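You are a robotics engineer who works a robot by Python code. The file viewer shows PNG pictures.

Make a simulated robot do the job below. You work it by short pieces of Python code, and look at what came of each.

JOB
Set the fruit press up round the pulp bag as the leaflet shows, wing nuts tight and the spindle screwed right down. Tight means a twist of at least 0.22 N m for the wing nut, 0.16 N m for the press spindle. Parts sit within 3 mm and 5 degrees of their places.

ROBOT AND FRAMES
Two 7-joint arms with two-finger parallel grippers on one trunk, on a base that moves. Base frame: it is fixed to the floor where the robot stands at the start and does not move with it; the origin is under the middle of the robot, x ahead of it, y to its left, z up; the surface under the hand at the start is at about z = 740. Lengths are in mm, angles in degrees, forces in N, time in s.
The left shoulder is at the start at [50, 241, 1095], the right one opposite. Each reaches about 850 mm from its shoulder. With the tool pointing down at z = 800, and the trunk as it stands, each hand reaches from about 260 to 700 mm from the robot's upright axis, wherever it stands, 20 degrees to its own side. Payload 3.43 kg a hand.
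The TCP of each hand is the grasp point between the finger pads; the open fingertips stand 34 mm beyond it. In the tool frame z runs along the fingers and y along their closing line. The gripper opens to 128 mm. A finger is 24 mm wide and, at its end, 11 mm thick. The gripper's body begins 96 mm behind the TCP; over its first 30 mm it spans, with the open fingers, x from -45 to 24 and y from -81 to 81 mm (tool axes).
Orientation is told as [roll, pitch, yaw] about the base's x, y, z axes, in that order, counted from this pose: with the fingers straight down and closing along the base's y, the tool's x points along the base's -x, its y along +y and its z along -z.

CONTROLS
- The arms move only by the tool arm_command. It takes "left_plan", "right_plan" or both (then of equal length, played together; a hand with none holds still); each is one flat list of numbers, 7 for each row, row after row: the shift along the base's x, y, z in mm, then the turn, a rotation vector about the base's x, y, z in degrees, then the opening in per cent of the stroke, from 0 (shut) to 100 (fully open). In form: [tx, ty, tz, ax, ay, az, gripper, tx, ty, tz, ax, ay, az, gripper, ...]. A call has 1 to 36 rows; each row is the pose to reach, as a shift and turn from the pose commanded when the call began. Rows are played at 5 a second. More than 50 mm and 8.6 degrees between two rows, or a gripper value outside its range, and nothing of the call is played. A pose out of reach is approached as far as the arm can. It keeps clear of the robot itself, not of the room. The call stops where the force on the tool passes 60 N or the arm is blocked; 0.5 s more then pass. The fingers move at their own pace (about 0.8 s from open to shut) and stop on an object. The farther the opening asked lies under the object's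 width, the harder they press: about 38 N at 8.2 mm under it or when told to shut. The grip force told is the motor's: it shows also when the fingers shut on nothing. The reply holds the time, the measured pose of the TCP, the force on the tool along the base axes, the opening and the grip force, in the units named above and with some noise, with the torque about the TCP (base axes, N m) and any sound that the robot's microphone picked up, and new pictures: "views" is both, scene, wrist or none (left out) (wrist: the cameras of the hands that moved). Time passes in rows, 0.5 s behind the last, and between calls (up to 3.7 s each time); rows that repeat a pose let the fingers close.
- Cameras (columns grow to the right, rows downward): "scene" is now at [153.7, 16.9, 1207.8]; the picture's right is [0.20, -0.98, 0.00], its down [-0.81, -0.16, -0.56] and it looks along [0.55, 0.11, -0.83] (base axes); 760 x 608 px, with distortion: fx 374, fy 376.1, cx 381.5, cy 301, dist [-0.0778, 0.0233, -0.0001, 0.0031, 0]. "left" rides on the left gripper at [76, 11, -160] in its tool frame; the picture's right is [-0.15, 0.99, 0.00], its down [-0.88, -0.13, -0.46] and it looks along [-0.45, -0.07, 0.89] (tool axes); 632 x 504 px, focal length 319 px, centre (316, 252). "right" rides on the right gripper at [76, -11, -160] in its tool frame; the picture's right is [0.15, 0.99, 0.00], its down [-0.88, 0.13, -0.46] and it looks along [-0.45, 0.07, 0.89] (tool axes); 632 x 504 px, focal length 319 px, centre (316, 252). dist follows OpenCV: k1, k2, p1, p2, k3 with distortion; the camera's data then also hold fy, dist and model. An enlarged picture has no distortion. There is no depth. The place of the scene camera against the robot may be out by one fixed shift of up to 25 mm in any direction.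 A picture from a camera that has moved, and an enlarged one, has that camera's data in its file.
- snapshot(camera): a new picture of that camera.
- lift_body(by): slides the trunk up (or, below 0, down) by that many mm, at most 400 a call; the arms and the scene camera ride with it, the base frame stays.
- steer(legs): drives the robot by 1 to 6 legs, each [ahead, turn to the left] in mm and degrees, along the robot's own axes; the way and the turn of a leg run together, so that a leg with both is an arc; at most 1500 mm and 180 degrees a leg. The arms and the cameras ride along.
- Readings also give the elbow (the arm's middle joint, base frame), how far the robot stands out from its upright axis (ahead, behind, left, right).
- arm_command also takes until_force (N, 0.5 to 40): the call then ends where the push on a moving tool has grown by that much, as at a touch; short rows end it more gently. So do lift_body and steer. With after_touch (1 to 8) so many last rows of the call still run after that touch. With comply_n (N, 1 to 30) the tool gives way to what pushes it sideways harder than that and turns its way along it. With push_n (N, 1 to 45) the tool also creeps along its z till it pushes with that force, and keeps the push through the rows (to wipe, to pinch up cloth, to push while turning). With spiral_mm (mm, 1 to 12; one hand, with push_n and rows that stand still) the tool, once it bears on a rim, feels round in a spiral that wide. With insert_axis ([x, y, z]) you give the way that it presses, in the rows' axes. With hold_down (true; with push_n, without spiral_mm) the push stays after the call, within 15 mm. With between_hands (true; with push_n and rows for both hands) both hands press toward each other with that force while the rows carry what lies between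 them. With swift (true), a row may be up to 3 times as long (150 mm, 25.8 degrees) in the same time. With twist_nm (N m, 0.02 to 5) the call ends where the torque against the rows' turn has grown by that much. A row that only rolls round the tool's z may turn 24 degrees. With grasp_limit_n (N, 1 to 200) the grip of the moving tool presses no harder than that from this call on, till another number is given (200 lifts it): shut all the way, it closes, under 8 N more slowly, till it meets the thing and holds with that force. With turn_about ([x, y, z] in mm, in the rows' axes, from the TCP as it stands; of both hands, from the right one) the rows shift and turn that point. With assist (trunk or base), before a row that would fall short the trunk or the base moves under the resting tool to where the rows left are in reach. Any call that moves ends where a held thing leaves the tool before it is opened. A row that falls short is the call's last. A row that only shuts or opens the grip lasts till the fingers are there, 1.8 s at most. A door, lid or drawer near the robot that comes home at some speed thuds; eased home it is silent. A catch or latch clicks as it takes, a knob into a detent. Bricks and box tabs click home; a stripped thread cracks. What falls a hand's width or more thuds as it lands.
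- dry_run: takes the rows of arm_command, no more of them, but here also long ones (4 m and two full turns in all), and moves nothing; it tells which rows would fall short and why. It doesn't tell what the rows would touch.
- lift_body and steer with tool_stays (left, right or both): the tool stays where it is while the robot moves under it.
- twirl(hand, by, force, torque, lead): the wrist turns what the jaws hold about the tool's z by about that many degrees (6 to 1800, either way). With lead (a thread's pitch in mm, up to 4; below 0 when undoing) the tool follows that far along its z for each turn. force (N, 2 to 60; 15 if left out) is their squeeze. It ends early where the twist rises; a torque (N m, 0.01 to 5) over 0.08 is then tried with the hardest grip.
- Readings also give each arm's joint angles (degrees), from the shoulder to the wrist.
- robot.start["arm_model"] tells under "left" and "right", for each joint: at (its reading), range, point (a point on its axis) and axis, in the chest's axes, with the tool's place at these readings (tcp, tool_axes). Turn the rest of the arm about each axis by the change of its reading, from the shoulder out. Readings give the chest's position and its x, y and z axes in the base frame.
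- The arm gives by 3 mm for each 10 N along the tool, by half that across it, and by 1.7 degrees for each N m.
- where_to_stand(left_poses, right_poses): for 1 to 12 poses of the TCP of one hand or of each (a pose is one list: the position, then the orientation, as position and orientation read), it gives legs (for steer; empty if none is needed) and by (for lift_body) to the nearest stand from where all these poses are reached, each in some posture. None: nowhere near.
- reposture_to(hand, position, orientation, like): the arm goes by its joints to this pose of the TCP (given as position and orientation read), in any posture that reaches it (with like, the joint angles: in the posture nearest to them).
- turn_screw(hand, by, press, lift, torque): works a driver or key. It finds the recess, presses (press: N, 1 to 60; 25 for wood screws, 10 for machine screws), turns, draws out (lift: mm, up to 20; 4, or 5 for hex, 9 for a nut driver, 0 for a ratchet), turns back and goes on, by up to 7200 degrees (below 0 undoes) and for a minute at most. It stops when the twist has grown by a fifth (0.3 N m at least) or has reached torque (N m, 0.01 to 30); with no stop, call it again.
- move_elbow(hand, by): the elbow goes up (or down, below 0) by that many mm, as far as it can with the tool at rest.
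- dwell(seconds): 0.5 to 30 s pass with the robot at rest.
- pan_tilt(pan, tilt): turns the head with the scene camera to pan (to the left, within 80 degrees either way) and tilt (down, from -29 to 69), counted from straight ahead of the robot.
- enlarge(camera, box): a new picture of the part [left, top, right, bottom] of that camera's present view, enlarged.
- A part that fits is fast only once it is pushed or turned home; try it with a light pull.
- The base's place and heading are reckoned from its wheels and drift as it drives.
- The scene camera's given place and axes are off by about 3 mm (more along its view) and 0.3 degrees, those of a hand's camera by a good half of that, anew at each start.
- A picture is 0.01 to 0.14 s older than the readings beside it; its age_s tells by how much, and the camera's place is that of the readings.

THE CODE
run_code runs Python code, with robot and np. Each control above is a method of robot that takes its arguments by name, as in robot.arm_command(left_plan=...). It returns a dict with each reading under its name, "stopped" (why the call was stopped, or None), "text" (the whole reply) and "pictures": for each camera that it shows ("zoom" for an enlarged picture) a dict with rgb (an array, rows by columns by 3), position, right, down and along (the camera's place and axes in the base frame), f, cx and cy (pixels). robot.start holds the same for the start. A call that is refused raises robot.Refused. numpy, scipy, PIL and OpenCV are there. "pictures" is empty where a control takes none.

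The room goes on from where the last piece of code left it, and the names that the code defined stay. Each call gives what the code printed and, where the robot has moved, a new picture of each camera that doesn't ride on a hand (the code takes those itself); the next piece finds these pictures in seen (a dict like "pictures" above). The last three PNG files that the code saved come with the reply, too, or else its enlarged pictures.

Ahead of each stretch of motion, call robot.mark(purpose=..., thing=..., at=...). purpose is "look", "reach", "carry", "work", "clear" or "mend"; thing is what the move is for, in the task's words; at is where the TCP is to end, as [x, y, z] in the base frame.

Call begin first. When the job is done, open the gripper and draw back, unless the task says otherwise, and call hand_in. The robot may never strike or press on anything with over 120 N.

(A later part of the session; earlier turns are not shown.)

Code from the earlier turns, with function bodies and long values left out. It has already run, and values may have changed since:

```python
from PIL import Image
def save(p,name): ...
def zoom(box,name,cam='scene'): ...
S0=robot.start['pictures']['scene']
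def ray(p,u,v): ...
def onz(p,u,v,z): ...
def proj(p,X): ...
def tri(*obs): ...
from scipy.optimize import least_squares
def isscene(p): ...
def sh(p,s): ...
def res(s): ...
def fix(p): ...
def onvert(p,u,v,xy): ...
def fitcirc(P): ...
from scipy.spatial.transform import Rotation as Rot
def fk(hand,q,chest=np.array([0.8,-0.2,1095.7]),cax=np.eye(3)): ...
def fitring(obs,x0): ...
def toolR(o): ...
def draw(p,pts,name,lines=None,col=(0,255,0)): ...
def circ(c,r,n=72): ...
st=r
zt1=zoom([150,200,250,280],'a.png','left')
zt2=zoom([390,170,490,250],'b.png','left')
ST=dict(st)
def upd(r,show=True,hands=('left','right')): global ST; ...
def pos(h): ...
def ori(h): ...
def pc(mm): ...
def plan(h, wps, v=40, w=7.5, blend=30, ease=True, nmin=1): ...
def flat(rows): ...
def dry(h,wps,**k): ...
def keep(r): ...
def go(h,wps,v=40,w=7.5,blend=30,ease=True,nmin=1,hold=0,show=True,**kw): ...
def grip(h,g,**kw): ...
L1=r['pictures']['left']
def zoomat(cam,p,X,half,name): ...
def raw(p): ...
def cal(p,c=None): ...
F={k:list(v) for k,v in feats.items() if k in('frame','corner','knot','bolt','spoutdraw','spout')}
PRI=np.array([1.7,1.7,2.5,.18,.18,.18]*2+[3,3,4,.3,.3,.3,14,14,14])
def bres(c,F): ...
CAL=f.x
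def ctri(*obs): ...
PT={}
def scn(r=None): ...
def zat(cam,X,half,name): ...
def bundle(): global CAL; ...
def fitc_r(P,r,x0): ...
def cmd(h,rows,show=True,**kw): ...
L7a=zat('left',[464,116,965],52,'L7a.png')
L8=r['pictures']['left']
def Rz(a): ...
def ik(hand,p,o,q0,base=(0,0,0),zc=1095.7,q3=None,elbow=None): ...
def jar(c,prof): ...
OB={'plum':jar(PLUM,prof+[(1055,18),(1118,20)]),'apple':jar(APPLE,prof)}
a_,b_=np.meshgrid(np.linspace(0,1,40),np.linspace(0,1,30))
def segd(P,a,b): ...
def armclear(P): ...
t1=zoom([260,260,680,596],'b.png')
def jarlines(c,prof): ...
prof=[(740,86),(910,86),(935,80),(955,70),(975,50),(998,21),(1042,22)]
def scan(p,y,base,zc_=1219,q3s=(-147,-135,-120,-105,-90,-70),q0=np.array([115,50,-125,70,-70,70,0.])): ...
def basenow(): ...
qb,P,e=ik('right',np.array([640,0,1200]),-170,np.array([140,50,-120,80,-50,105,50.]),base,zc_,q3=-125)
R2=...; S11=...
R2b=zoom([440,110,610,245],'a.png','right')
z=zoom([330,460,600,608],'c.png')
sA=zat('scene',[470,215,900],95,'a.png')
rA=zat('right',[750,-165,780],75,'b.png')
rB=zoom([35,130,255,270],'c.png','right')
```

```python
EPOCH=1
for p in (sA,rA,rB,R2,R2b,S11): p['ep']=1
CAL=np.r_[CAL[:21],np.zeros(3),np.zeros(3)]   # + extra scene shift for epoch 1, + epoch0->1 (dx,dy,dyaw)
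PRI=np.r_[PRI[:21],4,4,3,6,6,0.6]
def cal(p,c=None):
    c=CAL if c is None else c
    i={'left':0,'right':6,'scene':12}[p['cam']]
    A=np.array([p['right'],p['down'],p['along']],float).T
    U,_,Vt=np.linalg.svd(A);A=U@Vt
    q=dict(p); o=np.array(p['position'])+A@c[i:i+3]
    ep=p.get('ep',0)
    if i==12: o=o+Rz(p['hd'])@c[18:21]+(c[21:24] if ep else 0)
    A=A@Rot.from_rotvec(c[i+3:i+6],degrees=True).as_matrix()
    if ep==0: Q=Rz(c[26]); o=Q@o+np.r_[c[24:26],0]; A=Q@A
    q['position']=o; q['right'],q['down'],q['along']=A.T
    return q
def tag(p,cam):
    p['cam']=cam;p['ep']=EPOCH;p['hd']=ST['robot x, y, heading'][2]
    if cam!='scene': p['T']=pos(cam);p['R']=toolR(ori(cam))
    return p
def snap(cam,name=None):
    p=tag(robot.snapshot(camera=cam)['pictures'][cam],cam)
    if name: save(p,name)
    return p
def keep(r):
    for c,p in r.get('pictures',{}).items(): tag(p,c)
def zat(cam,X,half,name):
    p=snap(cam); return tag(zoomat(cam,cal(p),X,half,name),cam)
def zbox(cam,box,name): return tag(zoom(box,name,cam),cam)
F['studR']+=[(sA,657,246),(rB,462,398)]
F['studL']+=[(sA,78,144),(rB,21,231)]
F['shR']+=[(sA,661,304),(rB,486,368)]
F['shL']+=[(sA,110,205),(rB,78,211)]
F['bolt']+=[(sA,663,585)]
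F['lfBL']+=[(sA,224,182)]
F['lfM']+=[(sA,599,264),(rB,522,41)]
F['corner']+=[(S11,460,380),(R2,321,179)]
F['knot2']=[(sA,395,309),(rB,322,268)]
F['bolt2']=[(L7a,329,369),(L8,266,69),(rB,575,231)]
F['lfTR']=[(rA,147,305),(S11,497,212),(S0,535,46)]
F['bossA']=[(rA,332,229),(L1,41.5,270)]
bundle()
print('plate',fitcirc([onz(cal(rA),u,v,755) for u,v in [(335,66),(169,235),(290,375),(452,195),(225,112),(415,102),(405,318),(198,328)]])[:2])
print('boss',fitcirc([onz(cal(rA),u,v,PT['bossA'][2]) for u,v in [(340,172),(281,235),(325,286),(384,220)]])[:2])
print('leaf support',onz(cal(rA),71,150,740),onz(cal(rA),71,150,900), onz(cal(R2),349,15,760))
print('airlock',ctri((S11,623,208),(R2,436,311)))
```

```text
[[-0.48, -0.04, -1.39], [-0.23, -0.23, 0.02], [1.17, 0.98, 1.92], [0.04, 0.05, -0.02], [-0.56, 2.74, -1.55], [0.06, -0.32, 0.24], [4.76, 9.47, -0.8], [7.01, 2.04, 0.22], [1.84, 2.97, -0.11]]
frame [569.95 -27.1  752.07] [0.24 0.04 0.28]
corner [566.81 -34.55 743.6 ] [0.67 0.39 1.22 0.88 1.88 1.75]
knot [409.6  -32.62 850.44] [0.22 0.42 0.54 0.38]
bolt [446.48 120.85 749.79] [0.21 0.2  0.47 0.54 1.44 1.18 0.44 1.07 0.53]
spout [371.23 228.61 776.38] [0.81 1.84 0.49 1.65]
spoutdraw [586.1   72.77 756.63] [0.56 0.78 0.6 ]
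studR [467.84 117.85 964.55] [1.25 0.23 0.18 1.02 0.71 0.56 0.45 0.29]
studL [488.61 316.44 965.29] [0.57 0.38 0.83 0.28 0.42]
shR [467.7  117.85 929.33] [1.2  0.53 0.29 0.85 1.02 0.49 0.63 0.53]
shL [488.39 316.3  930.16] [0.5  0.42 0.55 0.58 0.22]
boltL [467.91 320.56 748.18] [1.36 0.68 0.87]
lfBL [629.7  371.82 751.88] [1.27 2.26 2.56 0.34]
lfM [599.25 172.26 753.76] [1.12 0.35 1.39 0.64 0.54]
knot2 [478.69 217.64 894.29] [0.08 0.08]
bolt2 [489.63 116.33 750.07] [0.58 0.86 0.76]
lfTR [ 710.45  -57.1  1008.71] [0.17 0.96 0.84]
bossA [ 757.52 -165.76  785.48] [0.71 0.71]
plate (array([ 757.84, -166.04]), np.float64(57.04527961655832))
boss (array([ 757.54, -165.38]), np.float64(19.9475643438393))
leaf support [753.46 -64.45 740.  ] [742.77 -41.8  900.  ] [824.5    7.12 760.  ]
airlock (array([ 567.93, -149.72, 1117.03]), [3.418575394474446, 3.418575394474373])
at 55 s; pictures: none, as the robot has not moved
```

```python
print(fitcirc([onz(cal(S11),u,v,740) for u,v in [(484,375),(490,398),(510,417),(538,424),(562,418)]]+[onz(cal(R2),u,v,740) for u,v in [(345,170),(360,157),(382,152),(405,159)]])[:2], onvert(cal(S11),623,207,(583,-158)),onvert(cal(S11),740,345,(490,-361)))
PLUM=np.array([582,-158.]);APPLE=np.array([489,-361.])
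OB['plum']=jar(PLUM,prof+[(1055,18),(1118,20)]);OB['apple']=jar(APPLE,prof)
OB['leaf']=np.vstack([np.array([566,-35,742])+a_.reshape(-1,1)*np.array([58,415,0])+b_.reshape(-1,1)*np.array([148,-23,267]), np.array([755,-64,742])+a_.reshape(-1,1)*np.array([58,415,0])+b_.reshape(-1,1)*np.array([-45,8,267])])
from scipy.spatial import cKDTree
def boxpts(x,y,z,s=10):
    g=np.meshgrid(*[np.linspace(a,b,max(2,int(abs(b-a)/s)+1)) for a,b in (x,y,z)]); return np.stack([k.ravel() for k in g],1)
def handpts(w):
    return np.vstack([boxpts((-12,12),(-w/2-20,w/2+20),(-96,0)),boxpts((-12,12),(-w/2-11,w/2+11),(0,34)),boxpts((-45,30),(-78,78),(-165,-96)),boxpts((30,115),(-38,16),(-205,-148))]+[circ([0,0,z],46,24) for z in np.arange(-285,-160,12)])
KD={k:cKDTree(v) for k,v in OB.items()}
def handclear(p,o,w=60):
    H=handpts(w)@toolR(o).T+p; return {k:round(float(t.query(H)[0].min())) for k,t in KD.items()}
base,zc_=basenow()
Gp=np.array([757.7,-165.8,772.])
for yaw in (-195,-210,-225,-240):
    for pt in (0,-12,-20):
        o=[0,pt,yaw]; p=Gp-toolR(o)[:,2]*25
        q,P,e=ik('right',p,o,np.array([100,55,-122,65,-70,60,60.]),base,zc_,q3=-125)
        print(yaw,pt,round(e),q.round(),armclear(P),handclear(p,o))
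```

```text
(array([ 576.69, -156.16]), np.float64(80.56998836728205)) [ 581.54 -160.39 1111.65] [ 510.18 -346.26  974.12]
-195 0 0 [  84.   56. -125.   54.  -67.   57.   42.] {'plum': 11, 'apple': 121, 'leaf': 74} {'plum': 41, 'apple': 158, 'leaf': 20}
-195 -12 1 [  70.   37. -125.    8.  -41.   80.   15.] {'plum': -45, 'apple': 143, 'leaf': 84} {'plum': 67, 'apple': 176, 'leaf': 41}
-195 -20 22 [  70.   37. -125.    8.  -39.   82.   15.] {'plum': -43, 'apple': 139, 'leaf': 90} {'plum': 72, 'apple': 190, 'leaf': 57}
-210 0 0 [  84.   56. -125.   54.  -67.   57.   57.] {'plum': 11, 'apple': 121, 'leaf': 74} {'plum': 25, 'apple': 157, 'leaf': 32}
-210 -12 0 [  74.   43. -125.   20.  -42.   75.   33.] {'plum': -22, 'apple': 129, 'leaf': 102} {'plum': 51, 'apple': 168, 'leaf': 59}
-210 -20 17 [  69.   39. -125.    8.  -34.   82.   26.] {'plum': -31, 'apple': 129, 'leaf': 106} {'plum': 62, 'apple': 176, 'leaf': 62}
-225 0 0 [  84.   56. -125.   54.  -67.   57.   72.] {'plum': 11, 'apple': 121, 'leaf': 74} {'plum': 8, 'apple': 164, 'leaf': 50}
-225 -12 0 [  77.   48. -125.   29.  -42.   69.   49.] {'plum': 1, 'apple': 119, 'leaf': 115} {'plum': 33, 'apple': 166, 'leaf': 69}
-225 -20 10 [  68.   41. -125.    8.  -29.   81.   38.] {'plum': -20, 'apple': 120, 'leaf': 120} {'plum': 49, 'apple': 169, 'leaf': 68}
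-240 0 0 [  84.   56. -125.   54.  -67.   57.   87.] {'plum': 11, 'apple': 121, 'leaf': 74} {'plum': 7, 'apple': 166, 'leaf': 61}
-240 -12 0 [  79.   52. -125.   38.  -44.   64.   66.] {'plum': 20, 'apple': 112, 'leaf': 123} {'plum': 18, 'apple': 166, 'leaf': 78}
-240 -20 1 [  67.   42. -125.    8.  -25.   80.   50.] {'plum': -10, 'apple': 111, 'leaf': 132} {'plum': 32, 'apple': 166, 'leaf': 78}
at 55 s; pictures: none, as the robot has not moved
```

```python
for hd in (34,42):
  for yaw in (-245,-255,-265,-280):
    for pt in (-15,-22,-30):
        o=[0,pt,yaw]; p=Gp-toolR(o)[:,2]*25
        q,P,e=ik('right',p,o,np.array([100,55,-122,65,-70,60,60.]),(base[0],base[1],hd),zc_,q3=-125)
        print(hd,yaw,pt,round(e),q.round(),armclear(P),handclear(p,o))
```

```text
34 -245 -15 0 [  78.   52. -125.   35.  -39.   65.   66.] {'plum': 23, 'apple': 107, 'leaf': 134} {'plum': 19, 'apple': 162, 'leaf': 82}
34 -245 -22 1 [  67.   43. -125.    8.  -21.   79.   53.] {'plum': -3, 'apple': 104, 'leaf': 141} {'plum': 30, 'apple': 162, 'leaf': 81}
34 -245 -30 15 [  65.   45. -125.    8.  -14.   81.   50.] {'plum': 13, 'apple': 89, 'leaf': 160} {'plum': 43, 'apple': 162, 'leaf': 81}
34 -255 -15 0 [  79.   56. -125.   42.  -41.   60.   78.] {'plum': 36, 'apple': 102, 'leaf': 138} {'plum': 13, 'apple': 152, 'leaf': 87}
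34 -255 -22 0 [  74.   53. -125.   31.  -27.   66.   67.] {'plum': 36, 'apple': 92, 'leaf': 160} {'plum': 21, 'apple': 148, 'leaf': 86}
34 -255 -30 4 [  63.   46. -125.    8.  -10.   80.   57.] {'plum': 21, 'apple': 82, 'leaf': 169} {'plum': 32, 'apple': 146, 'leaf': 86}
34 -265 -15 0 [  81.   59. -125.   48.  -44.   55.   90.] {'plum': 45, 'apple': 98, 'leaf': 138} {'plum': 11, 'apple': 144, 'leaf': 89}
34 -265 -22 0 [  78.   59. -125.   42.  -30.   58.   79.] {'plum': 56, 'apple': 86, 'leaf': 165} {'plum': 14, 'apple': 136, 'leaf': 88}
34 -265 -30 0 [  71.   56. -125.   31.  -14.   65.   67.] {'plum': 58, 'apple': 72, 'leaf': 189} {'plum': 20, 'apple': 127, 'leaf': 88}
34 -280 -15 0 [  83.   63. -125.   56.  -49.   48.  110.] {'plum': 53, 'apple': 92, 'leaf': 133} {'plum': 11, 'apple': 141, 'leaf': 86}
34 -280 -22 0 [  81.   65. -125.   55.  -37.   47.   98.] {'plum': 70, 'apple': 79, 'leaf': 161} {'plum': 11, 'apple': 124, 'leaf': 85}
34 -280 -30 0 [  77.   66. -125.   51.  -21.   48.   84.] {'plum': 87, 'apple': 63, 'leaf': 192} {'plum': 11, 'apple': 108, 'leaf': 85}
42 -245 -15 0 [  79.   68. -125.   46.  -41.   60.   68.] {'plum': 35, 'apple': 117, 'leaf': 136} {'plum': 19, 'apple': 162, 'leaf': 82}
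42 -245 -22 0 [  72.   63. -125.   32.  -26.   69.   56.] {'plum': 25, 'apple': 112, 'leaf': 154} {'plum': 30, 'apple': 162, 'leaf': 81}
42 -245 -30 6 [  59.   54. -125.    8.   -7.   84.   47.] {'plum': 0, 'apple': 103, 'leaf': 154} {'plum': 43, 'apple': 162, 'leaf': 81}
42 -255 -15 0 [  80.   71. -125.   51.  -43.   56.   79.] {'plum': 43, 'apple': 112, 'leaf': 138} {'plum': 13, 'apple': 152, 'leaf': 87}
42 -255 -22 0 [  75.   69. -125.   42.  -28.   61.   67.] {'plum': 45, 'apple': 105, 'leaf': 163} {'plum': 21, 'apple': 148, 'leaf': 86}
42 -255 -30 0 [  65.   63. -125.   25.   -9.   73.   55.] {'plum': 31, 'apple': 94, 'leaf': 177} {'plum': 32, 'apple': 146, 'leaf': 86}
42 -265 -15 0 [  82.   73. -125.   56.  -46.   52.   91.] {'plum': 50, 'apple': 107, 'leaf': 138} {'plum': 11, 'apple': 144, 'leaf': 89}
42 -265 -22 0 [  77.   73. -125.   51.  -31.   54.   78.] {'plum': 59, 'apple': 98, 'leaf': 166} {'plum': 14, 'apple': 136, 'leaf': 88}
42 -265 -30 0 [  70.   71. -125.   41.  -13.   60.   65.] {'plum': 62, 'apple': 86, 'leaf': 191} {'plum': 20, 'apple': 127, 'leaf': 88}
42 -280 -15 0 [  83.   77. -125.   63.  -52.   46.  110.] {'plum': 55, 'apple': 99, 'leaf': 133} {'plum': 11, 'apple': 141, 'leaf': 86}
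42 -280 -22 0 [  80.   79. -125.   61.  -38.   44.   97.] {'plum': 71, 'apple': 87, 'leaf': 161} {'plum': 11, 'apple': 124, 'leaf': 85}
42 -280 -30 0 [  75.   79. -125.   57.  -19.   45.   81.] {'plum': 85, 'apple': 74, 'leaf': 192} {'plum': 11, 'apple': 108, 'leaf': 85}
at 55 s; pictures: none, as the robot has not moved
```

```python
sB=zbox('scene',[585,265,725,377],'a.png')
sp=ctri((S11,651,281),(R2b,479,216));e1=ctri((S11,616,279),(R2b,338,148));e2=ctri((S11,688,290),(R2b,578,273));print(sp,e1,e2)
OB['spindle']=np.vstack([e1[0]+(e2[0]-e1[0])*t+d for t in np.linspace(0,1,20) for d in ([8,0,0],[-8,0,0],[0,0,9])]+[circ(sp[0]-[0,0,z],11,10) for z in range(0,110,8)]); KD['spindle']=cKDTree(OB['spindle'])
out=[]
for zc2 in (zc_,1150):
  for yaw in (-205,-220,-235,-245,-255,-262):
    for pt in (0,-6,-12,-17,-22,-27):
        o=[0,pt,yaw]; p=Gp-toolR(o)[:,2]*27
        q,P,e=ik('right',p,o,np.array([100,55,-122,65,-70,60,60.]),base,zc2,q3=-120)
        a,h=armclear(P),handclear(p,o); out.append((min(min(a.values()),min(h.values())),zc2,yaw,pt,round(e),q.round(),a,h))
for zz in (zc_,1150):
    for o in sorted([o for o in out if o[1]==zz],key=lambda x:-x[0])[:6]: print(o)
```

```text
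(array([ 734.04, -375.82,  868.41]), [2.6016820083028716, 2.601682008302854]) (array([ 738.72, -312.58,  861.17]), [0.2527167321713938, 0.25271673217146173]) (array([ 727.76, -445.13,  857.1 ]), [0.07190633808740102, 0.07190633808745289])
(24, 1221.0, -255, -27, 0, array([  66.,   48., -120.,   14.,  -20.,   76.,   60.]), {'plum': 24, 'apple': 85, 'leaf': 167, 'spindle': 103}, {'plum': 27, 'apple': 147, 'leaf': 87, 'spindle': 46})
(22, 1221.0, -245, -17, 0, array([  75.,   52., -120.,   31.,  -39.,   68.,   64.]), {'plum': 24, 'apple': 102, 'leaf': 141, 'spindle': 134}, {'plum': 22, 'apple': 162, 'leaf': 82, 'spindle': 61})
(21, 1221.0, -255, -22, 0, array([  73.,   54., -120.,   31.,  -31.,   67.,   68.]), {'plum': 39, 'apple': 89, 'leaf': 162, 'spindle': 116}, {'plum': 21, 'apple': 148, 'leaf': 87, 'spindle': 52})
(20, 1221.0, -262, -27, 0, array([  71.,   57., -120.,   32.,  -24.,   65.,   69.]), {'plum': 54, 'apple': 76, 'leaf': 181, 'spindle': 99}, {'plum': 20, 'apple': 135, 'leaf': 89, 'spindle': 28})
(16, 1221.0, -235, -12, 0, array([  77.,   52., -120.,   35.,  -48.,   66.,   61.]), {'plum': 16, 'apple': 110, 'leaf': 122, 'spindle': 151}, {'plum': 22, 'apple': 168, 'leaf': 75, 'spindle': 61})
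(16, 1221.0, -262, -22, 0, array([  75.,   58., -120.,   39.,  -34.,   61.,   77.]), {'plum': 54, 'apple': 84, 'leaf': 166, 'spindle': 112}, {'plum': 16, 'apple': 139, 'leaf': 89, 'spindle': 36})
(34, 1150, -245, -27, 0, array([  78.,   53., -120.,   22.,  -31.,   83.,   58.]), {'plum': 34, 'apple': 64, 'leaf': 165, 'spindle': 111}, {'plum': 39, 'apple': 162, 'leaf': 82, 'spindle': 37})
(32, 1150, -235, -17, 0, array([  86.,   56., -120.,   38.,  -48.,   76.,   61.]), {'plum': 35, 'apple': 70, 'leaf': 139, 'spindle': 140}, {'plum': 32, 'apple': 168, 'leaf': 75, 'spindle': 51})
(30, 1150, -245, -22, 0, array([  84.,   58., -120.,   36.,  -41.,   76.,   66.]), {'plum': 48, 'apple': 60, 'leaf': 160, 'spindle': 123}, {'plum': 30, 'apple': 162, 'leaf': 82, 'spindle': 49})
(27, 1150, -220, -6, 0, array([  91.,   59., -120.,   54.,  -66.,   70.,   62.]), {'plum': 29, 'apple': 74, 'leaf': 98, 'spindle': 166}, {'plum': 27, 'apple': 163, 'leaf': 58, 'spindle': 63})
(27, 1150, -255, -27, 0, array([  83.,   61., -120.,   39.,  -34.,   72.,   71.]), {'plum': 68, 'apple': 47, 'leaf': 182, 'spindle': 103}, {'plum': 27, 'apple': 147, 'leaf': 87, 'spindle': 46})
(24, 1150, -205, 0, 0, array([  93.,   62., -120.,   63.,  -76.,   67.,   57.]), {'plum': 24, 'apple': 72, 'leaf': 74, 'spindle': 176}, {'plum': 32, 'apple': 156, 'leaf': 26, 'spindle': 69})
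at 55 s; pictures: a.png
```

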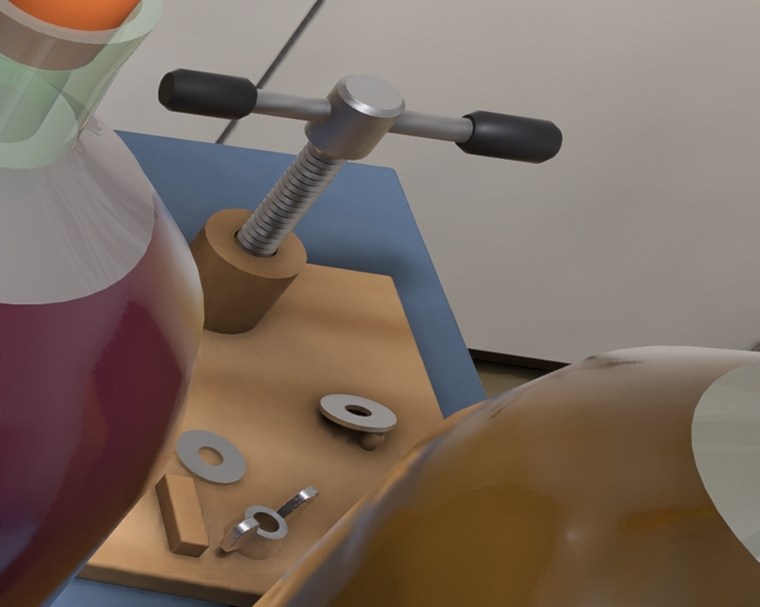

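```python
def sim(h,wps,q=None,w_=60,every=1,**k):
    rows,W=plan(h,wps,**k); base,zc_=basenow(); q=np.array(ST[h+'_joint angles'],float) if q is None else q
    for i,x in enumerate(W):
        q,P,e=ik(h,x[:3],x[3:6],q,base,zc_)
        a,hh=armclear(P),handclear(x[:3],x[3:6],x[6]*1.28)
        if i%every==0 or i==len(W)-1: print(x[:6].round(),'e',round(e),q.round().astype(int),P[3].round().astype(int),min(a.items(),key=lambda t:t[1]),min(hh.items(),key=lambda t:t[1]))
    print(len(rows),'rows:',robot.dry_run(**{h+'_plan':flat(rows[:36])})['text'])
oP=[0,-22,-255]; pG=Gp-toolR(oP)[:,2]*27; print(pG)
sim('right',[(pG+[10,-5,300],oP,pc(70)),(pG+[4,0,110],oP,None),(pG,oP,None)],blend=60)
```

```text
[ 760.32 -175.57  797.03]
[ 645.   -4. 1202.    0.   -1. -173.] e 0 [ 136   46 -122   78  -61  100   52] [ 484 -248 1377] ('plum', 225) ('plum', 93)
[ 654.  -16. 1194.    0.   -2. -178.] e 0 [ 136   47 -124   76  -60  101   55] [ 486 -252 1373] ('plum', 222) ('plum', 84)
[ 664.  -31. 1186.    0.   -4. -185.] e 0 [ 135   48 -125   74  -60  101   58] [ 488 -256 1367] ('plum', 218) ('plum', 74)
[ 675.  -46. 1177.    0.   -6. -192.] e 0 [ 134   50 -126   71  -59  101   62] [ 490 -261 1360] ('plum', 214) ('plum', 66)
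[ 686.  -61. 1168.    0.   -8. -199.] e 0 [ 133   51 -128   68  -59  101   65] [ 491 -266 1354] ('plum', 207) ('plum', 61)
[ 696.  -76. 1159.    0.   -9. -206.] e 0 [ 132   52 -128   65  -58  101   68] [ 493 -271 1347] ('plum', 201) ('plum', 59)
[ 707.  -91. 1150.    0.  -11. -213.] e 0 [ 131   53 -129   62  -57  100   71] [ 494 -276 1340] ('plum', 195) ('plum', 61)
[ 717. -106. 1141.    0.  -13. -220.] e 0 [ 129   55 -130   59  -56  100   74] [ 495 -281 1333] ('plum', 189) ('plum', 66)
[ 728. -121. 1132.    0.  -15. -227.] e 0 [ 128   56 -131   56  -55   99   76] [ 496 -285 1325] ('plum', 184) ('plum', 73)
[ 739. -136. 1123.    0.  -17. -234.] e 0 [ 127   58 -131   53  -54   98   79] [ 496 -290 1318] ('plum', 180) ('plum', 80)
[ 749. -151. 1113.    0.  -18. -241.] e 0 [ 125   59 -131   50  -52   97   82] [ 497 -296 1310] ('plum', 176) ('plum', 90)
[ 760. -166. 1095.    0.  -20. -248.] e 0 [ 123   61 -131   48  -51   94   85] [ 496 -303 1299] ('plum', 170) ('plum', 102)
[ 768. -177. 1062.    0.  -22. -254.] e 0 [ 120   64 -132   48  -49   89   87] [ 495 -312 1285] ('plum', 158) ('plum', 102)
[ 768. -179. 1023.    0.  -22. -255.] e 0 [ 115   65 -132   50  -48   84   86] [ 496 -316 1271] ('plum', 141) ('plum', 78)
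[ 767. -178.  985.    0.  -22. -255.] e 0 [ 110   65 -132   50  -46   79   84] [ 499 -315 1259] ('plum', 123) ('plum', 60)
[ 766. -177.  946.    0.  -22. -255.] e 0 [ 105   65 -132   50  -43   75   82] [ 503 -311 1245] ('plum', 105) ('plum', 49)
[ 764. -176.  908.    0.  -22. -255.] e 0 [  98   63 -131   48  -40   71   79] [ 508 -303 1229] ('plum', 88) ('plum', 42)
[ 763. -176.  869.    0.  -22. -255.] e 0 [  90   61 -129   44  -36   68   75] [ 513 -292 1210] ('plum', 71) ('plum', 41)
[ 762. -176.  833.    0.  -22. -255.] e 0 [  83   58 -127   39  -32   66   72] [ 516 -278 1187] ('plum', 55) ('plum', 28)
[ 761. -176.  809.    0.  -22. -255.] e 0 [  77   55 -126   34  -29   66   69] [ 518 -267 1168] ('plum', 44) ('plum', 22)
[ 760. -176.  797.    0.  -22. -255.] e 0 [  75   54 -125   31  -27   66   67] [ 518 -260 1158] ('plum', 37) ('plum', 21)
21 rows: every row is in reach
at 55 s; pictures: scene
```

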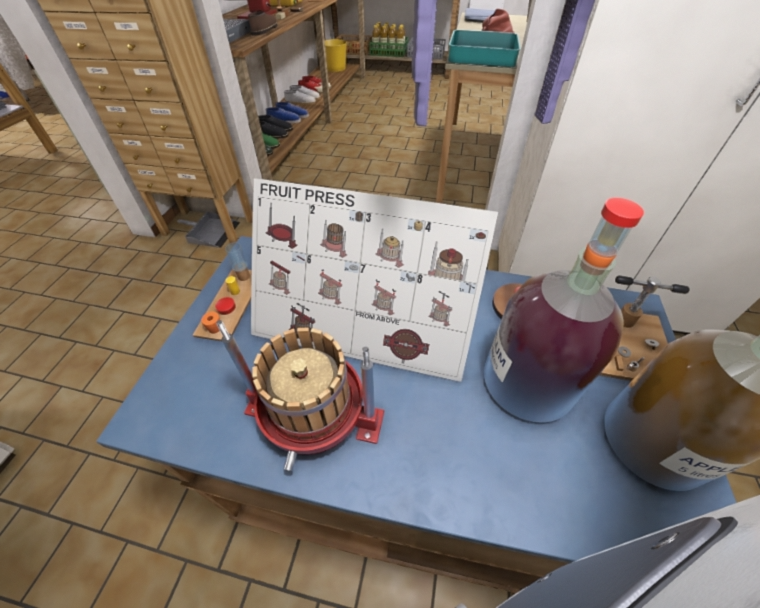

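```python
robot.mark(purpose='reach',thing='pressure plate',at=[float(x) for x in pG])
r=go('right',[(pG+[10,-5,300],oP,pc(80)),(pG+[8,-3,230],oP,None)],blend=60,views='wrist'); R3=r['pictures']['right']; save(R3,'a.png')
```

```text
t 58.3 stopped: None
  right [767.9, -180.5, 1025.5] [-0.2, -22.0, 105.1] F [0.4, -0.3, -0.3] M [-0.04, 0.01, -0.01] w 79.7 g 0.1 
    q [112.0, 66.6, -123.1, 49.9, -53.0, 86.2, 87.8] elbow [494.8, -323.6, 1264.1]
  chest [52.8, 6.4, 1221.5] base [51.9, 3.8, 33.9]
   right joints allow a turn about the tool's z of : [80.0, -260.0]
   stops so far : 1
at 58 s; pictures: scene, a.png
```

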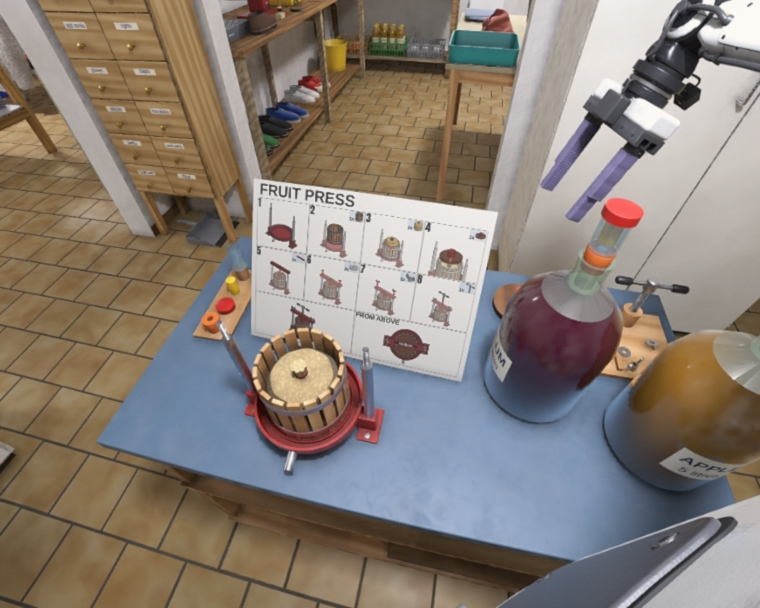

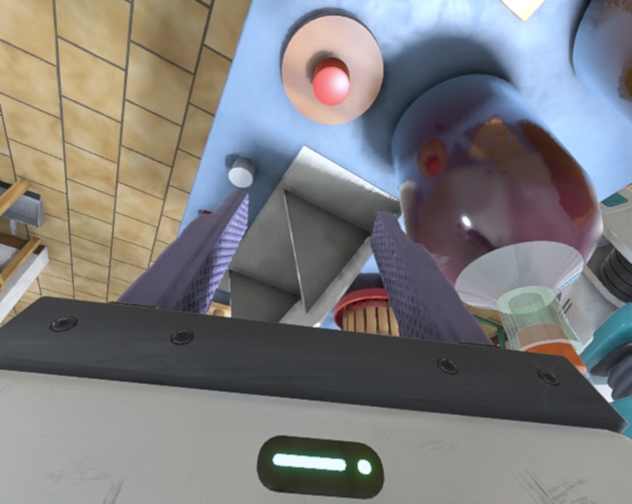

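```python
r3a=zbox('right',[150,140,370,320],'a.png'); r3b=zbox('right',[255,0,415,128],'b.png')
print(onz(cal(R3),205,211,750),onz(cal(R3),241,177,770),onz(cal(R3),219,308,750))
s3=zbox('scene',[600,320,690,392],'c.png')
```

```text
[863.5  113.58 750.  ] [822.05   2.08 770.  ] [786.31 426.   750.  ]
at 58 s; pictures: a.png, b.png, c.png
```

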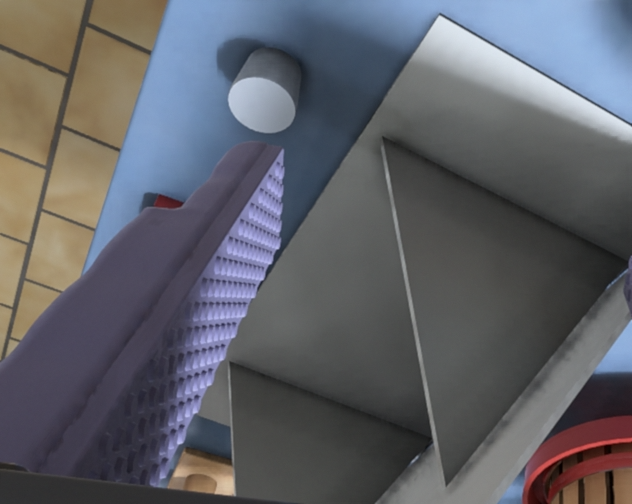

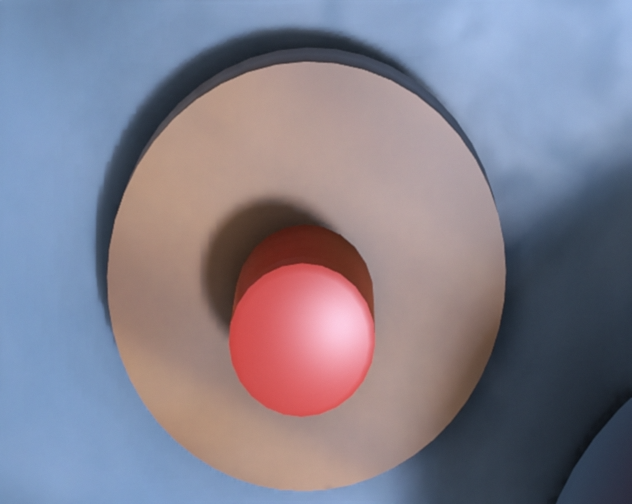

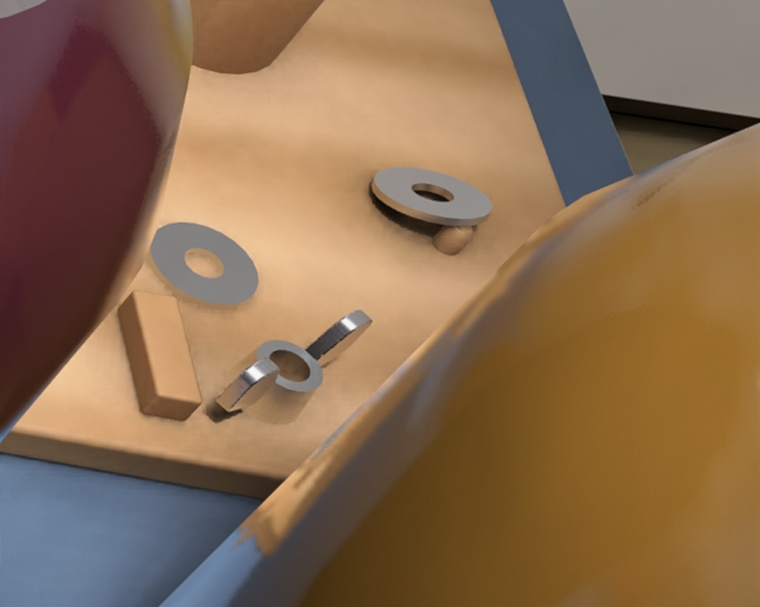

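```python
F['bossA'].append((r3b,302,339)); bundle()
pl=fitring([(cal(rA),[(335,66),(169,235),(290,375),(452,195),(225,112),(415,102),(405,318),(198,328)]),(cal(r3b),[(310,61),(107,280),(305,491),(506,270),(170,120),(445,120),(450,425),(165,430)])],[757,-166,755,56]);print(pl)
print('boss r',fitcirc([onz(cal(r3b),u,v,PT['bossA'][2]) for u,v in [(303,263),(229,340),(301,416),(375,338)]])[:2])
print('plum',fitcirc([onz(cal(R3),u,v,740) for u,v in [(392,135),(405,103),(430,82),(465,71),(500,76)]]+[onz(cal(S11),u,v,740) for u,v in [(484,375),(490,398),(510,417),(538,424),(562,418)]])[:2])
draw(cal(R3),None,'b.png',jarlines(PLUM,prof))
Gp=np.r_[PT['bossA'][:2],PT['bossA'][2]-13]; oP=[0,-22,105]; pG=Gp-toolR(oP)[:,2]*27; print(pG)
r=go('right',[(pG+[2,0,55],oP,pc(68))],v=30,views='wrist'); R4=r['pictures']['right']; save(R4,'a.png')
base,zc_=basenow(); P,_,_=fk('right',ST['right_joint angles'],np.array(ST['chest position']),ST['chest axes']); print(armclear(P))
sim('right',[(pG,oP,None)],v=20)
```

```text
[[-0.88, -0.32, -0.08], [-0.22, -0.17, 0.03], [0.88, 1.68, 3.42], [0.1, 0.1, -0.06], [-0.4, 2.77, -1.5], [0.05, -0.35, 0.24], [5.14, 9.55, -2.03], [5.83, 1.31, 0.01], [0.35, 2.79, -0.15]]
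frame [568.6  -27.37 751.08] [0.17 0.05 0.12]
corner [565.91 -34.84 741.92] [0.89 0.35 1.37 1.1  1.98 1.86]
knot [408.42 -32.93 849.39] [0.23 0.32 0.51 0.4 ]
bolt [445.25 120.58 748.72] [0.18 0.23 0.48 0.55 1.41 1.23 0.47 1.09 0.46]
spout [370.12 228.28 775.39] [0.79 1.83 0.55 1.7 ]
spoutdraw [584.79  72.43 755.63] [0.51 0.81 0.59]
studR [466.76 117.48 963.22] [1.09 0.19 0.13 1.1  0.83 0.47 0.42 0.25]
studL [487.46 315.94 964.16] [0.57 0.42 0.85 0.34 0.42]
shR [466.62 117.49 927.99] [1.09 0.49 0.35 0.92 1.11 0.39 0.68 0.56]
shL [487.25 315.83 929.02] [0.52 0.47 0.58 0.54 0.23]
boltL [466.85 320.3  746.85] [1.38 0.7  0.88]
lfBL [628.42 371.37 750.86] [1.28 2.2  2.49 0.28]
lfM [598.26 171.99 752.24] [1.14 0.33 1.32 0.59 0.46]
knot2 [477.62 217.27 892.98] [0.07 0.07]
bolt2 [488.47 116.03 747.88] [0.51 0.81 0.71]
lfTR [ 709.57  -57.44 1007.19] [0.14 1.05 0.98]
bossA [ 757.36 -167.09  782.09] [1.05 0.86 0.26]
(array([ 757.2 , -166.47,  753.41,   57.34]), np.float64(0.43875987711484593))
boss r (array([ 757.03, -166.41]), np.float64(20.101957334411928))
plum (array([ 576.91, -159.3 ]), np.float64(82.16069267700175))
[ 759.97 -176.86  794.12]
t 60.5 stopped: None
  right [762.3, -176.3, 849.9] [0.1, -21.8, 104.5] F [-0.5, -1.1, -0.2] M [0.03, 0.0, -0.02] w 66.9 g 0.0 
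    q [83.0, 60.9, -119.2, 42.0, -41.1, 68.3, 76.2] elbow [512.6, -290.6, 1187.8]
  chest [52.6, 6.4, 1221.5] base [51.9, 3.8, 33.9]
   right joints allow a turn about the tool's z of : [100.0, -250.0]
   stops so far : 1
{'plum': 64, 'apple': 107, 'leaf': 177, 'spindle': 167}
[ 762. -176.  843.    0.  -22.  105.] e 0 [  81   60 -119   41  -40   68   75] [ 512 -288 1187] ('plum', 61) ('plum', 32)
[ 761. -177.  828.    0.  -22.  105.] e 0 [  78   59 -118   38  -38   67   73] [ 514 -282 1177] ('plum', 55) ('plum', 27)
[ 761. -177.  811.    0.  -22.  105.] e 0 [  75   57 -117   35  -36   67   71] [ 515 -273 1164] ('plum', 48) ('plum', 22)
[ 760. -177.  800.    0.  -22.  105.] e 0 [  72   55 -116   32  -35   67   69] [ 515 -267 1155] ('plum', 43) ('plum', 21)
[ 760. -177.  794.    0.  -22.  105.] e 0 [  71   54 -116   30  -34   67   68] [ 515 -263 1150] ('plum', 40) ('plum', 21)
5 rows: every row is in reach
at 61 s; pictures: scene, b.png, a.png
```

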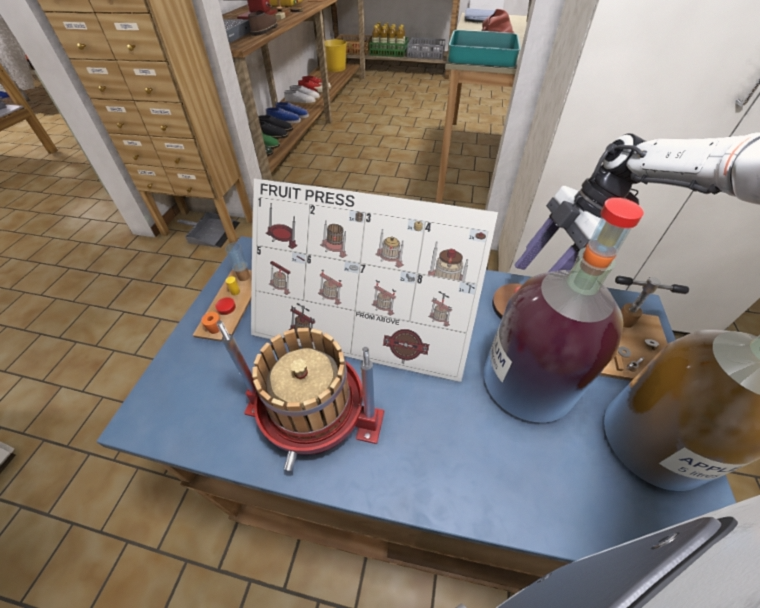

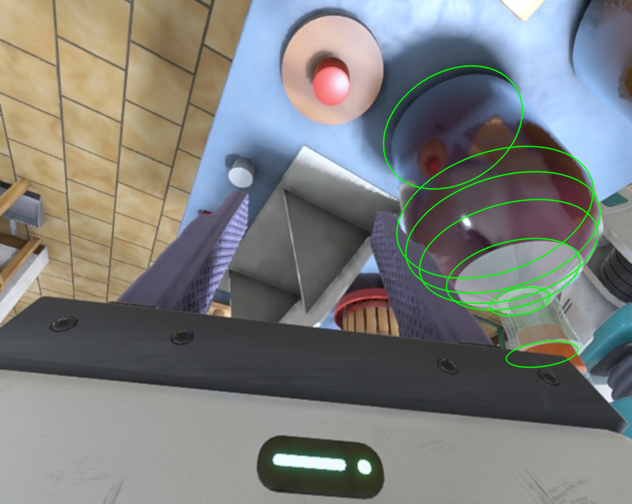

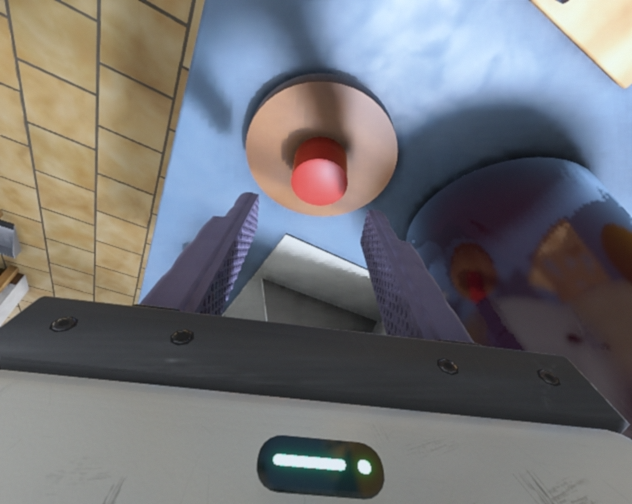

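```python
r4a=zbox('right',[230,105,400,241],'a.png')
print(onz(cal(R4),319,182,782))
T=pos('right');Rt=toolR(ori('right'));w_=ST['right_gripper_width']
tips=[T+Rt@np.array([x,y,34]) for x in(-12,0,12) for y in (-w_/2,w_/2)]
draw(cal(r4a),tips,'a.png',[circ(PT['bossA'],20)]); print(proj(cal(r4a),tips)); print(proj(r4a,tips))
```

```text
[ 758.62 -166.7   782.  ]
[[113.52 460.95]
 [488.77 511.53]
 [118.39 396.48]
 [503.34 449.83]
 [123.53 328.47]
 [518.7  384.81]]
[[123.8  470.04]
 [492.97 519.15]
 [128.72 406.91]
 [507.31 458.66]
 [133.9  340.36]
 [522.42 394.96]]
at 61 s; pictures: a.png
```

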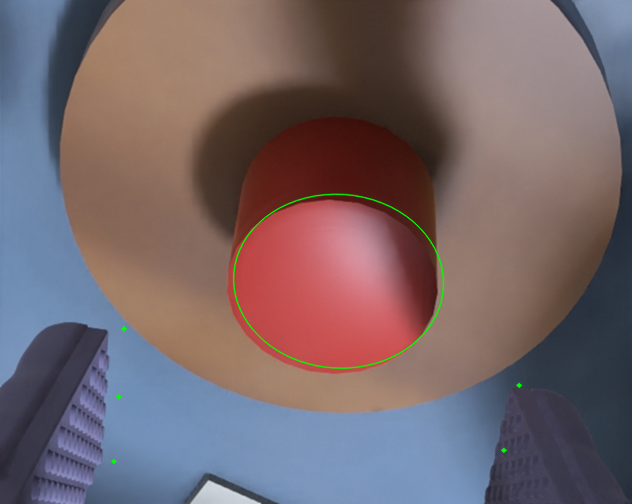

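```python
for p in (zt1,zt2): p['T']=np.array(st['left_position']);p['R']=toolR(st['left_orientation'])
TF=[(zt1,412,112,12,-64.05),(zt2,173,116,12,64.05),(zt1,472,315,-12,-64.05),(zt2,174,332,-12,64.05),(r4a,109,331,12,-w_/2),(r4a,513,389,12,w_/2)]
CAL=np.r_[CAL[:27],0.7,0]; PRI=np.r_[PRI[:27],1.0,0.7]
def bres(c,F):
    out=[];cache={}
    for k,obs in F.items():
        o=[]
        for p,u,v in obs:
            if id(p) not in cache: cache[id(p)]=cal(p,c)
            o.append((cache[id(p)],u,v))
        rs=[ray(p,u,v) for p,u,v in o]
        X=np.linalg.solve(sum(np.eye(3)-np.outer(d,d) for oo,d in rs),sum((np.eye(3)-np.outer(d,d))@oo for oo,d in rs))
        for (p,u,v),(oo,d) in zip(o,rs):
            dist=np.linalg.norm(X-oo); sg=np.hypot(1.2*dist/p['f'],0.5)*(3 if k.startswith('st') and k[2].isdigit() else 1)
            out+=list((np.eye(3)-np.outer(d,d))@(X-oo)/sg)
    for p,u,v,x,y in TF:
        q=dict(p);q['ep']=1; oo,d=ray(cal(q,c),u,v); X=p['T']+p['R']@np.array([x+np.sign(x)*c[28],y+np.sign(y)*c[27],34])
        out+=list((np.eye(3)-np.outer(d,d))@(X-oo)/0.35)
    return np.r_[out,c/PRI]
F['bossA'].append((r4a,332,284))
bundle()
Gp=np.r_[PT['bossA'][:2],PT['bossA'][2]-12]; pG=Gp-toolR(oP)[:,2]*27; print(pG)
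r=go('right',[(pG,oP,pc(62))],v=12,until_force=6,views='wrist'); save(r['pictures']['right'],'a.png')
```

```text
Traceback (most recent call last):
  File "code54", line 21, in <module>
    bundle()
    ~~~~~~^^
  File "code21", line 4, in bundle
    f=least_squares(bres,CAL,args=(F,),loss='soft_l1',x_scale=PRI); CAL=f.x; print(CAL.reshape(-1,3).round(2).tolist())
                                                                                   ~~~~~~~~~~~^^^^^^
ValueError: cannot reshape array of size 29 into shape (3)
at 61 s; pictures: none, as the robot has not moved
```

```python
def bundle(show=None):
    global CAL
    f=least_squares(bres,CAL,args=(F,),loss='soft_l1',x_scale=PRI); CAL=f.x; print(CAL.round(2).tolist())
    for k,obs in F.items():
        X,e=ctri(*obs); PT[k]=X
        if (show is None and not(k.startswith('st') and k[2].isdigit())) or (show and k in show): print(k,X,np.array(e))
bundle(['studR','studL','shR','shL','knot2','bossA'])
Gp=np.r_[PT['bossA'][:2],PT['bossA'][2]-12]; pG=Gp-toolR(oP)[:,2]*27; print(pG)
r=go('right',[(pG,oP,pc(62))],v=12,until_force=6,views='wrist'); save(r['pictures']['right'],'a.png')
```

```text
[0.01, 0.43, 1.27, -0.05, -0.15, 0.01, 2.69, 1.22, 3.99, 0.09, 0.02, -0.09, -0.6, 2.37, -1.55, -0.04, -0.31, 0.28, 5.11, 10.99, -2.39, 7.91, -0.73, -0.08, 1.62, 0.85, -0.16, 0.79, -0.28]
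studR [467.49 116.51 962.96] [1.14 0.15 0.1  0.85 1.11 0.6  0.48 0.31]
studL [488.1  314.5  964.05] [0.5  0.3  0.9  0.28 0.46]
shR [467.29 116.49 927.8 ] [0.98 0.48 0.38 0.71 1.38 0.57 0.63 0.72]
shL [487.87 314.39 928.95] [0.6  0.39 0.63 0.59 0.1 ]
knot2 [478.18 216.08 892.93] [0.1 0.1]
bossA [ 757.04 -167.58  781.67] [1.06 0.52 0.84 0.24]
[ 759.66 -177.35  794.7 ]
t 63.3 stopped: None
  right [759.1, -177.4, 796.2] [0.4, -21.9, 104.9] F [0.2, 0.0, -0.3] M [0.0, -0.02, 0.04] w 63.7 g 0.2 
    q [71.8, 54.6, -115.5, 30.7, -35.2, 67.5, 69.1] elbow [514.9, -264.4, 1150.9]
  chest [52.6, 6.4, 1221.5] base [51.9, 3.8, 33.9]
   right joints allow a turn about the tool's z of : [110.0, -240.0]
   stops so far : 1
at 63 s; pictures: scene, a.png
```

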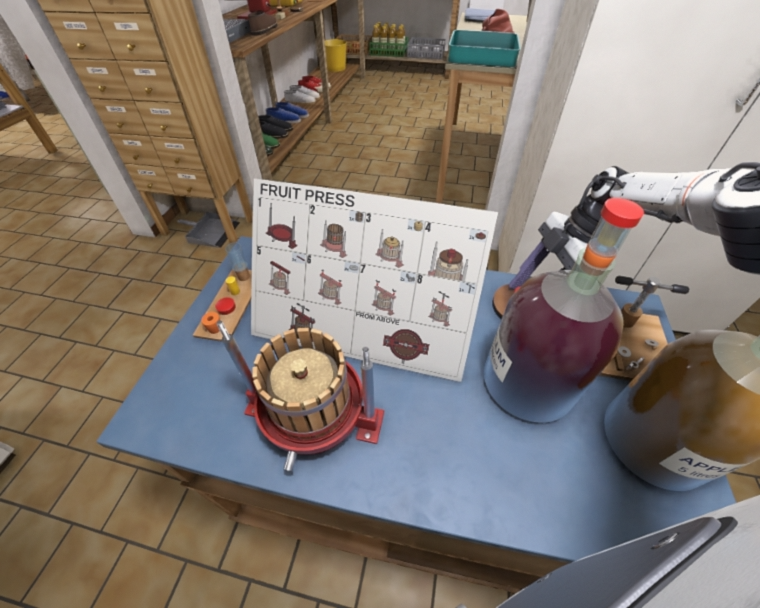

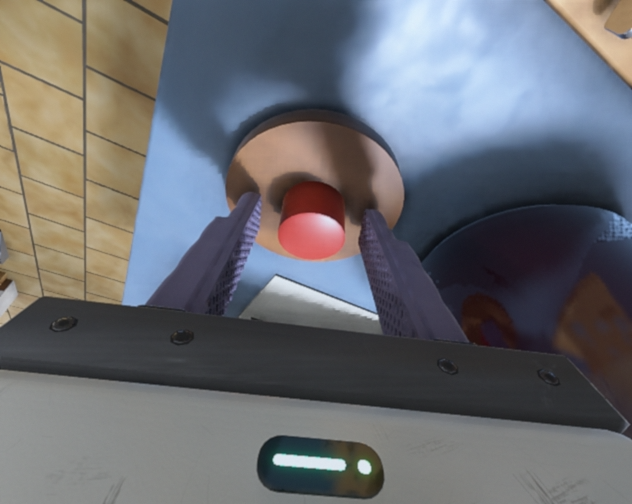

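```python
r=grip('right',0,views='wrist'); Rg=r['pictures']['right']
T=pos('right');Rt=toolR(ori('right'))
bt_=onz(cal(Rg),311,236,781.7); print(bt_)
offP=Rt.T@(bt_-T); upP=Rt.T@np.array([0,0,1.]); print(offP,upP)
oG=ori('right')
sim('right',[(T+[3,0,120],oG,None),([760,-165,1095],oG+[0,0,4],None),([735,-120,1100],oG+[0,0,9],None)],blend=40,every=2)
robot.mark(purpose='carry',thing='pressure plate',at=[486,211,925])
r=go('right',[(T+[3,0,120],oG,None),([760,-165,1095],oG+[0,0,4],None),([735,-120,1100],oG+[0,0,9],None)],v=34,blend=40,views='wrist'); R5=r['pictures']['right']; save(Rg,'a.png'); save(R5,'b.png')
r5a=zat('right',[865,200,750],90,'c.png')
```

```text
t 65.2 stopped: None
  right [759.7, -178.4, 795.7] [0.0, -22.1, 105.1] F [-0.2, 0.4, 0.7] M [-0.03, -0.05, -0.02] w 39.0 g 38.1 
    q [71.5, 54.9, -115.3, 30.9, -35.0, 67.3, 68.7] elbow [515.6, -265.4, 1150.4]
  chest [52.9, 6.3, 1221.5] base [51.9, 3.8, 33.9]
   left_mean force : [0.06, 0.1, -0.13]
   right_mean force : [-0.17, 0.15, 0.08]
   right joints allow a turn about the tool's z of : [110.0, -240.0]
   stops so far : 1
[ 757.53 -165.85  781.7 ]
[-6.49 -1.17 17.74] [-0.38  0.   -0.93]
[ 760. -178.  811.    0.  -22.  105.] e 0 [  74   57 -116   35  -37   67   70] [ 514 -275 1164] ('plum', 49) ('plum', 22)
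[ 762. -178.  879.    0.  -22.  105.] e 0 [  87   64 -118   46  -45   70   78] [ 507 -304 1205] ('plum', 78) ('plum', 49)
[ 762. -176.  954.    0.  -22.  106.] e 0 [ 100   67 -119   51  -52   78   85] [ 498 -320 1235] ('plum', 107) ('plum', 79)
[ 761. -170. 1029.    0.  -22.  108.] e 0 [ 110   67 -118   52  -56   88   88] [ 495 -322 1259] ('plum', 137) ('plum', 89)
[ 752. -150. 1095.    0.  -22.  111.] e 0 [ 117   65 -117   52  -58   96   91] [ 495 -314 1282] ('plum', 161) ('leaf', 96)
[ 735. -120. 1100.    0.  -22.  114.] e 0 [ 118   64 -116   59  -58   95   94] [ 495 -314 1285] ('plum', 158) ('leaf', 76)
11 rows: every row is in reach
t 68.2 stopped: None
  right [732.4, -119.7, 1100.0] [0.0, -22.3, 114.2] F [0.0, 0.2, -2.3] M [-0.01, 0.02, 0.01] w 39.0 g 37.6 
    q [120.8, 64.0, -120.3, 58.9, -55.4, 93.8, 93.6] elbow [491.3, -317.0, 1291.0]
  chest [52.9, 6.3, 1221.5] base [51.9, 3.7, 33.9]
   right joints allow a turn about the tool's z of : [80.0, -270.0]
   stops so far : 1
at 68 s; pictures: scene, a.png, b.png, c.png
```

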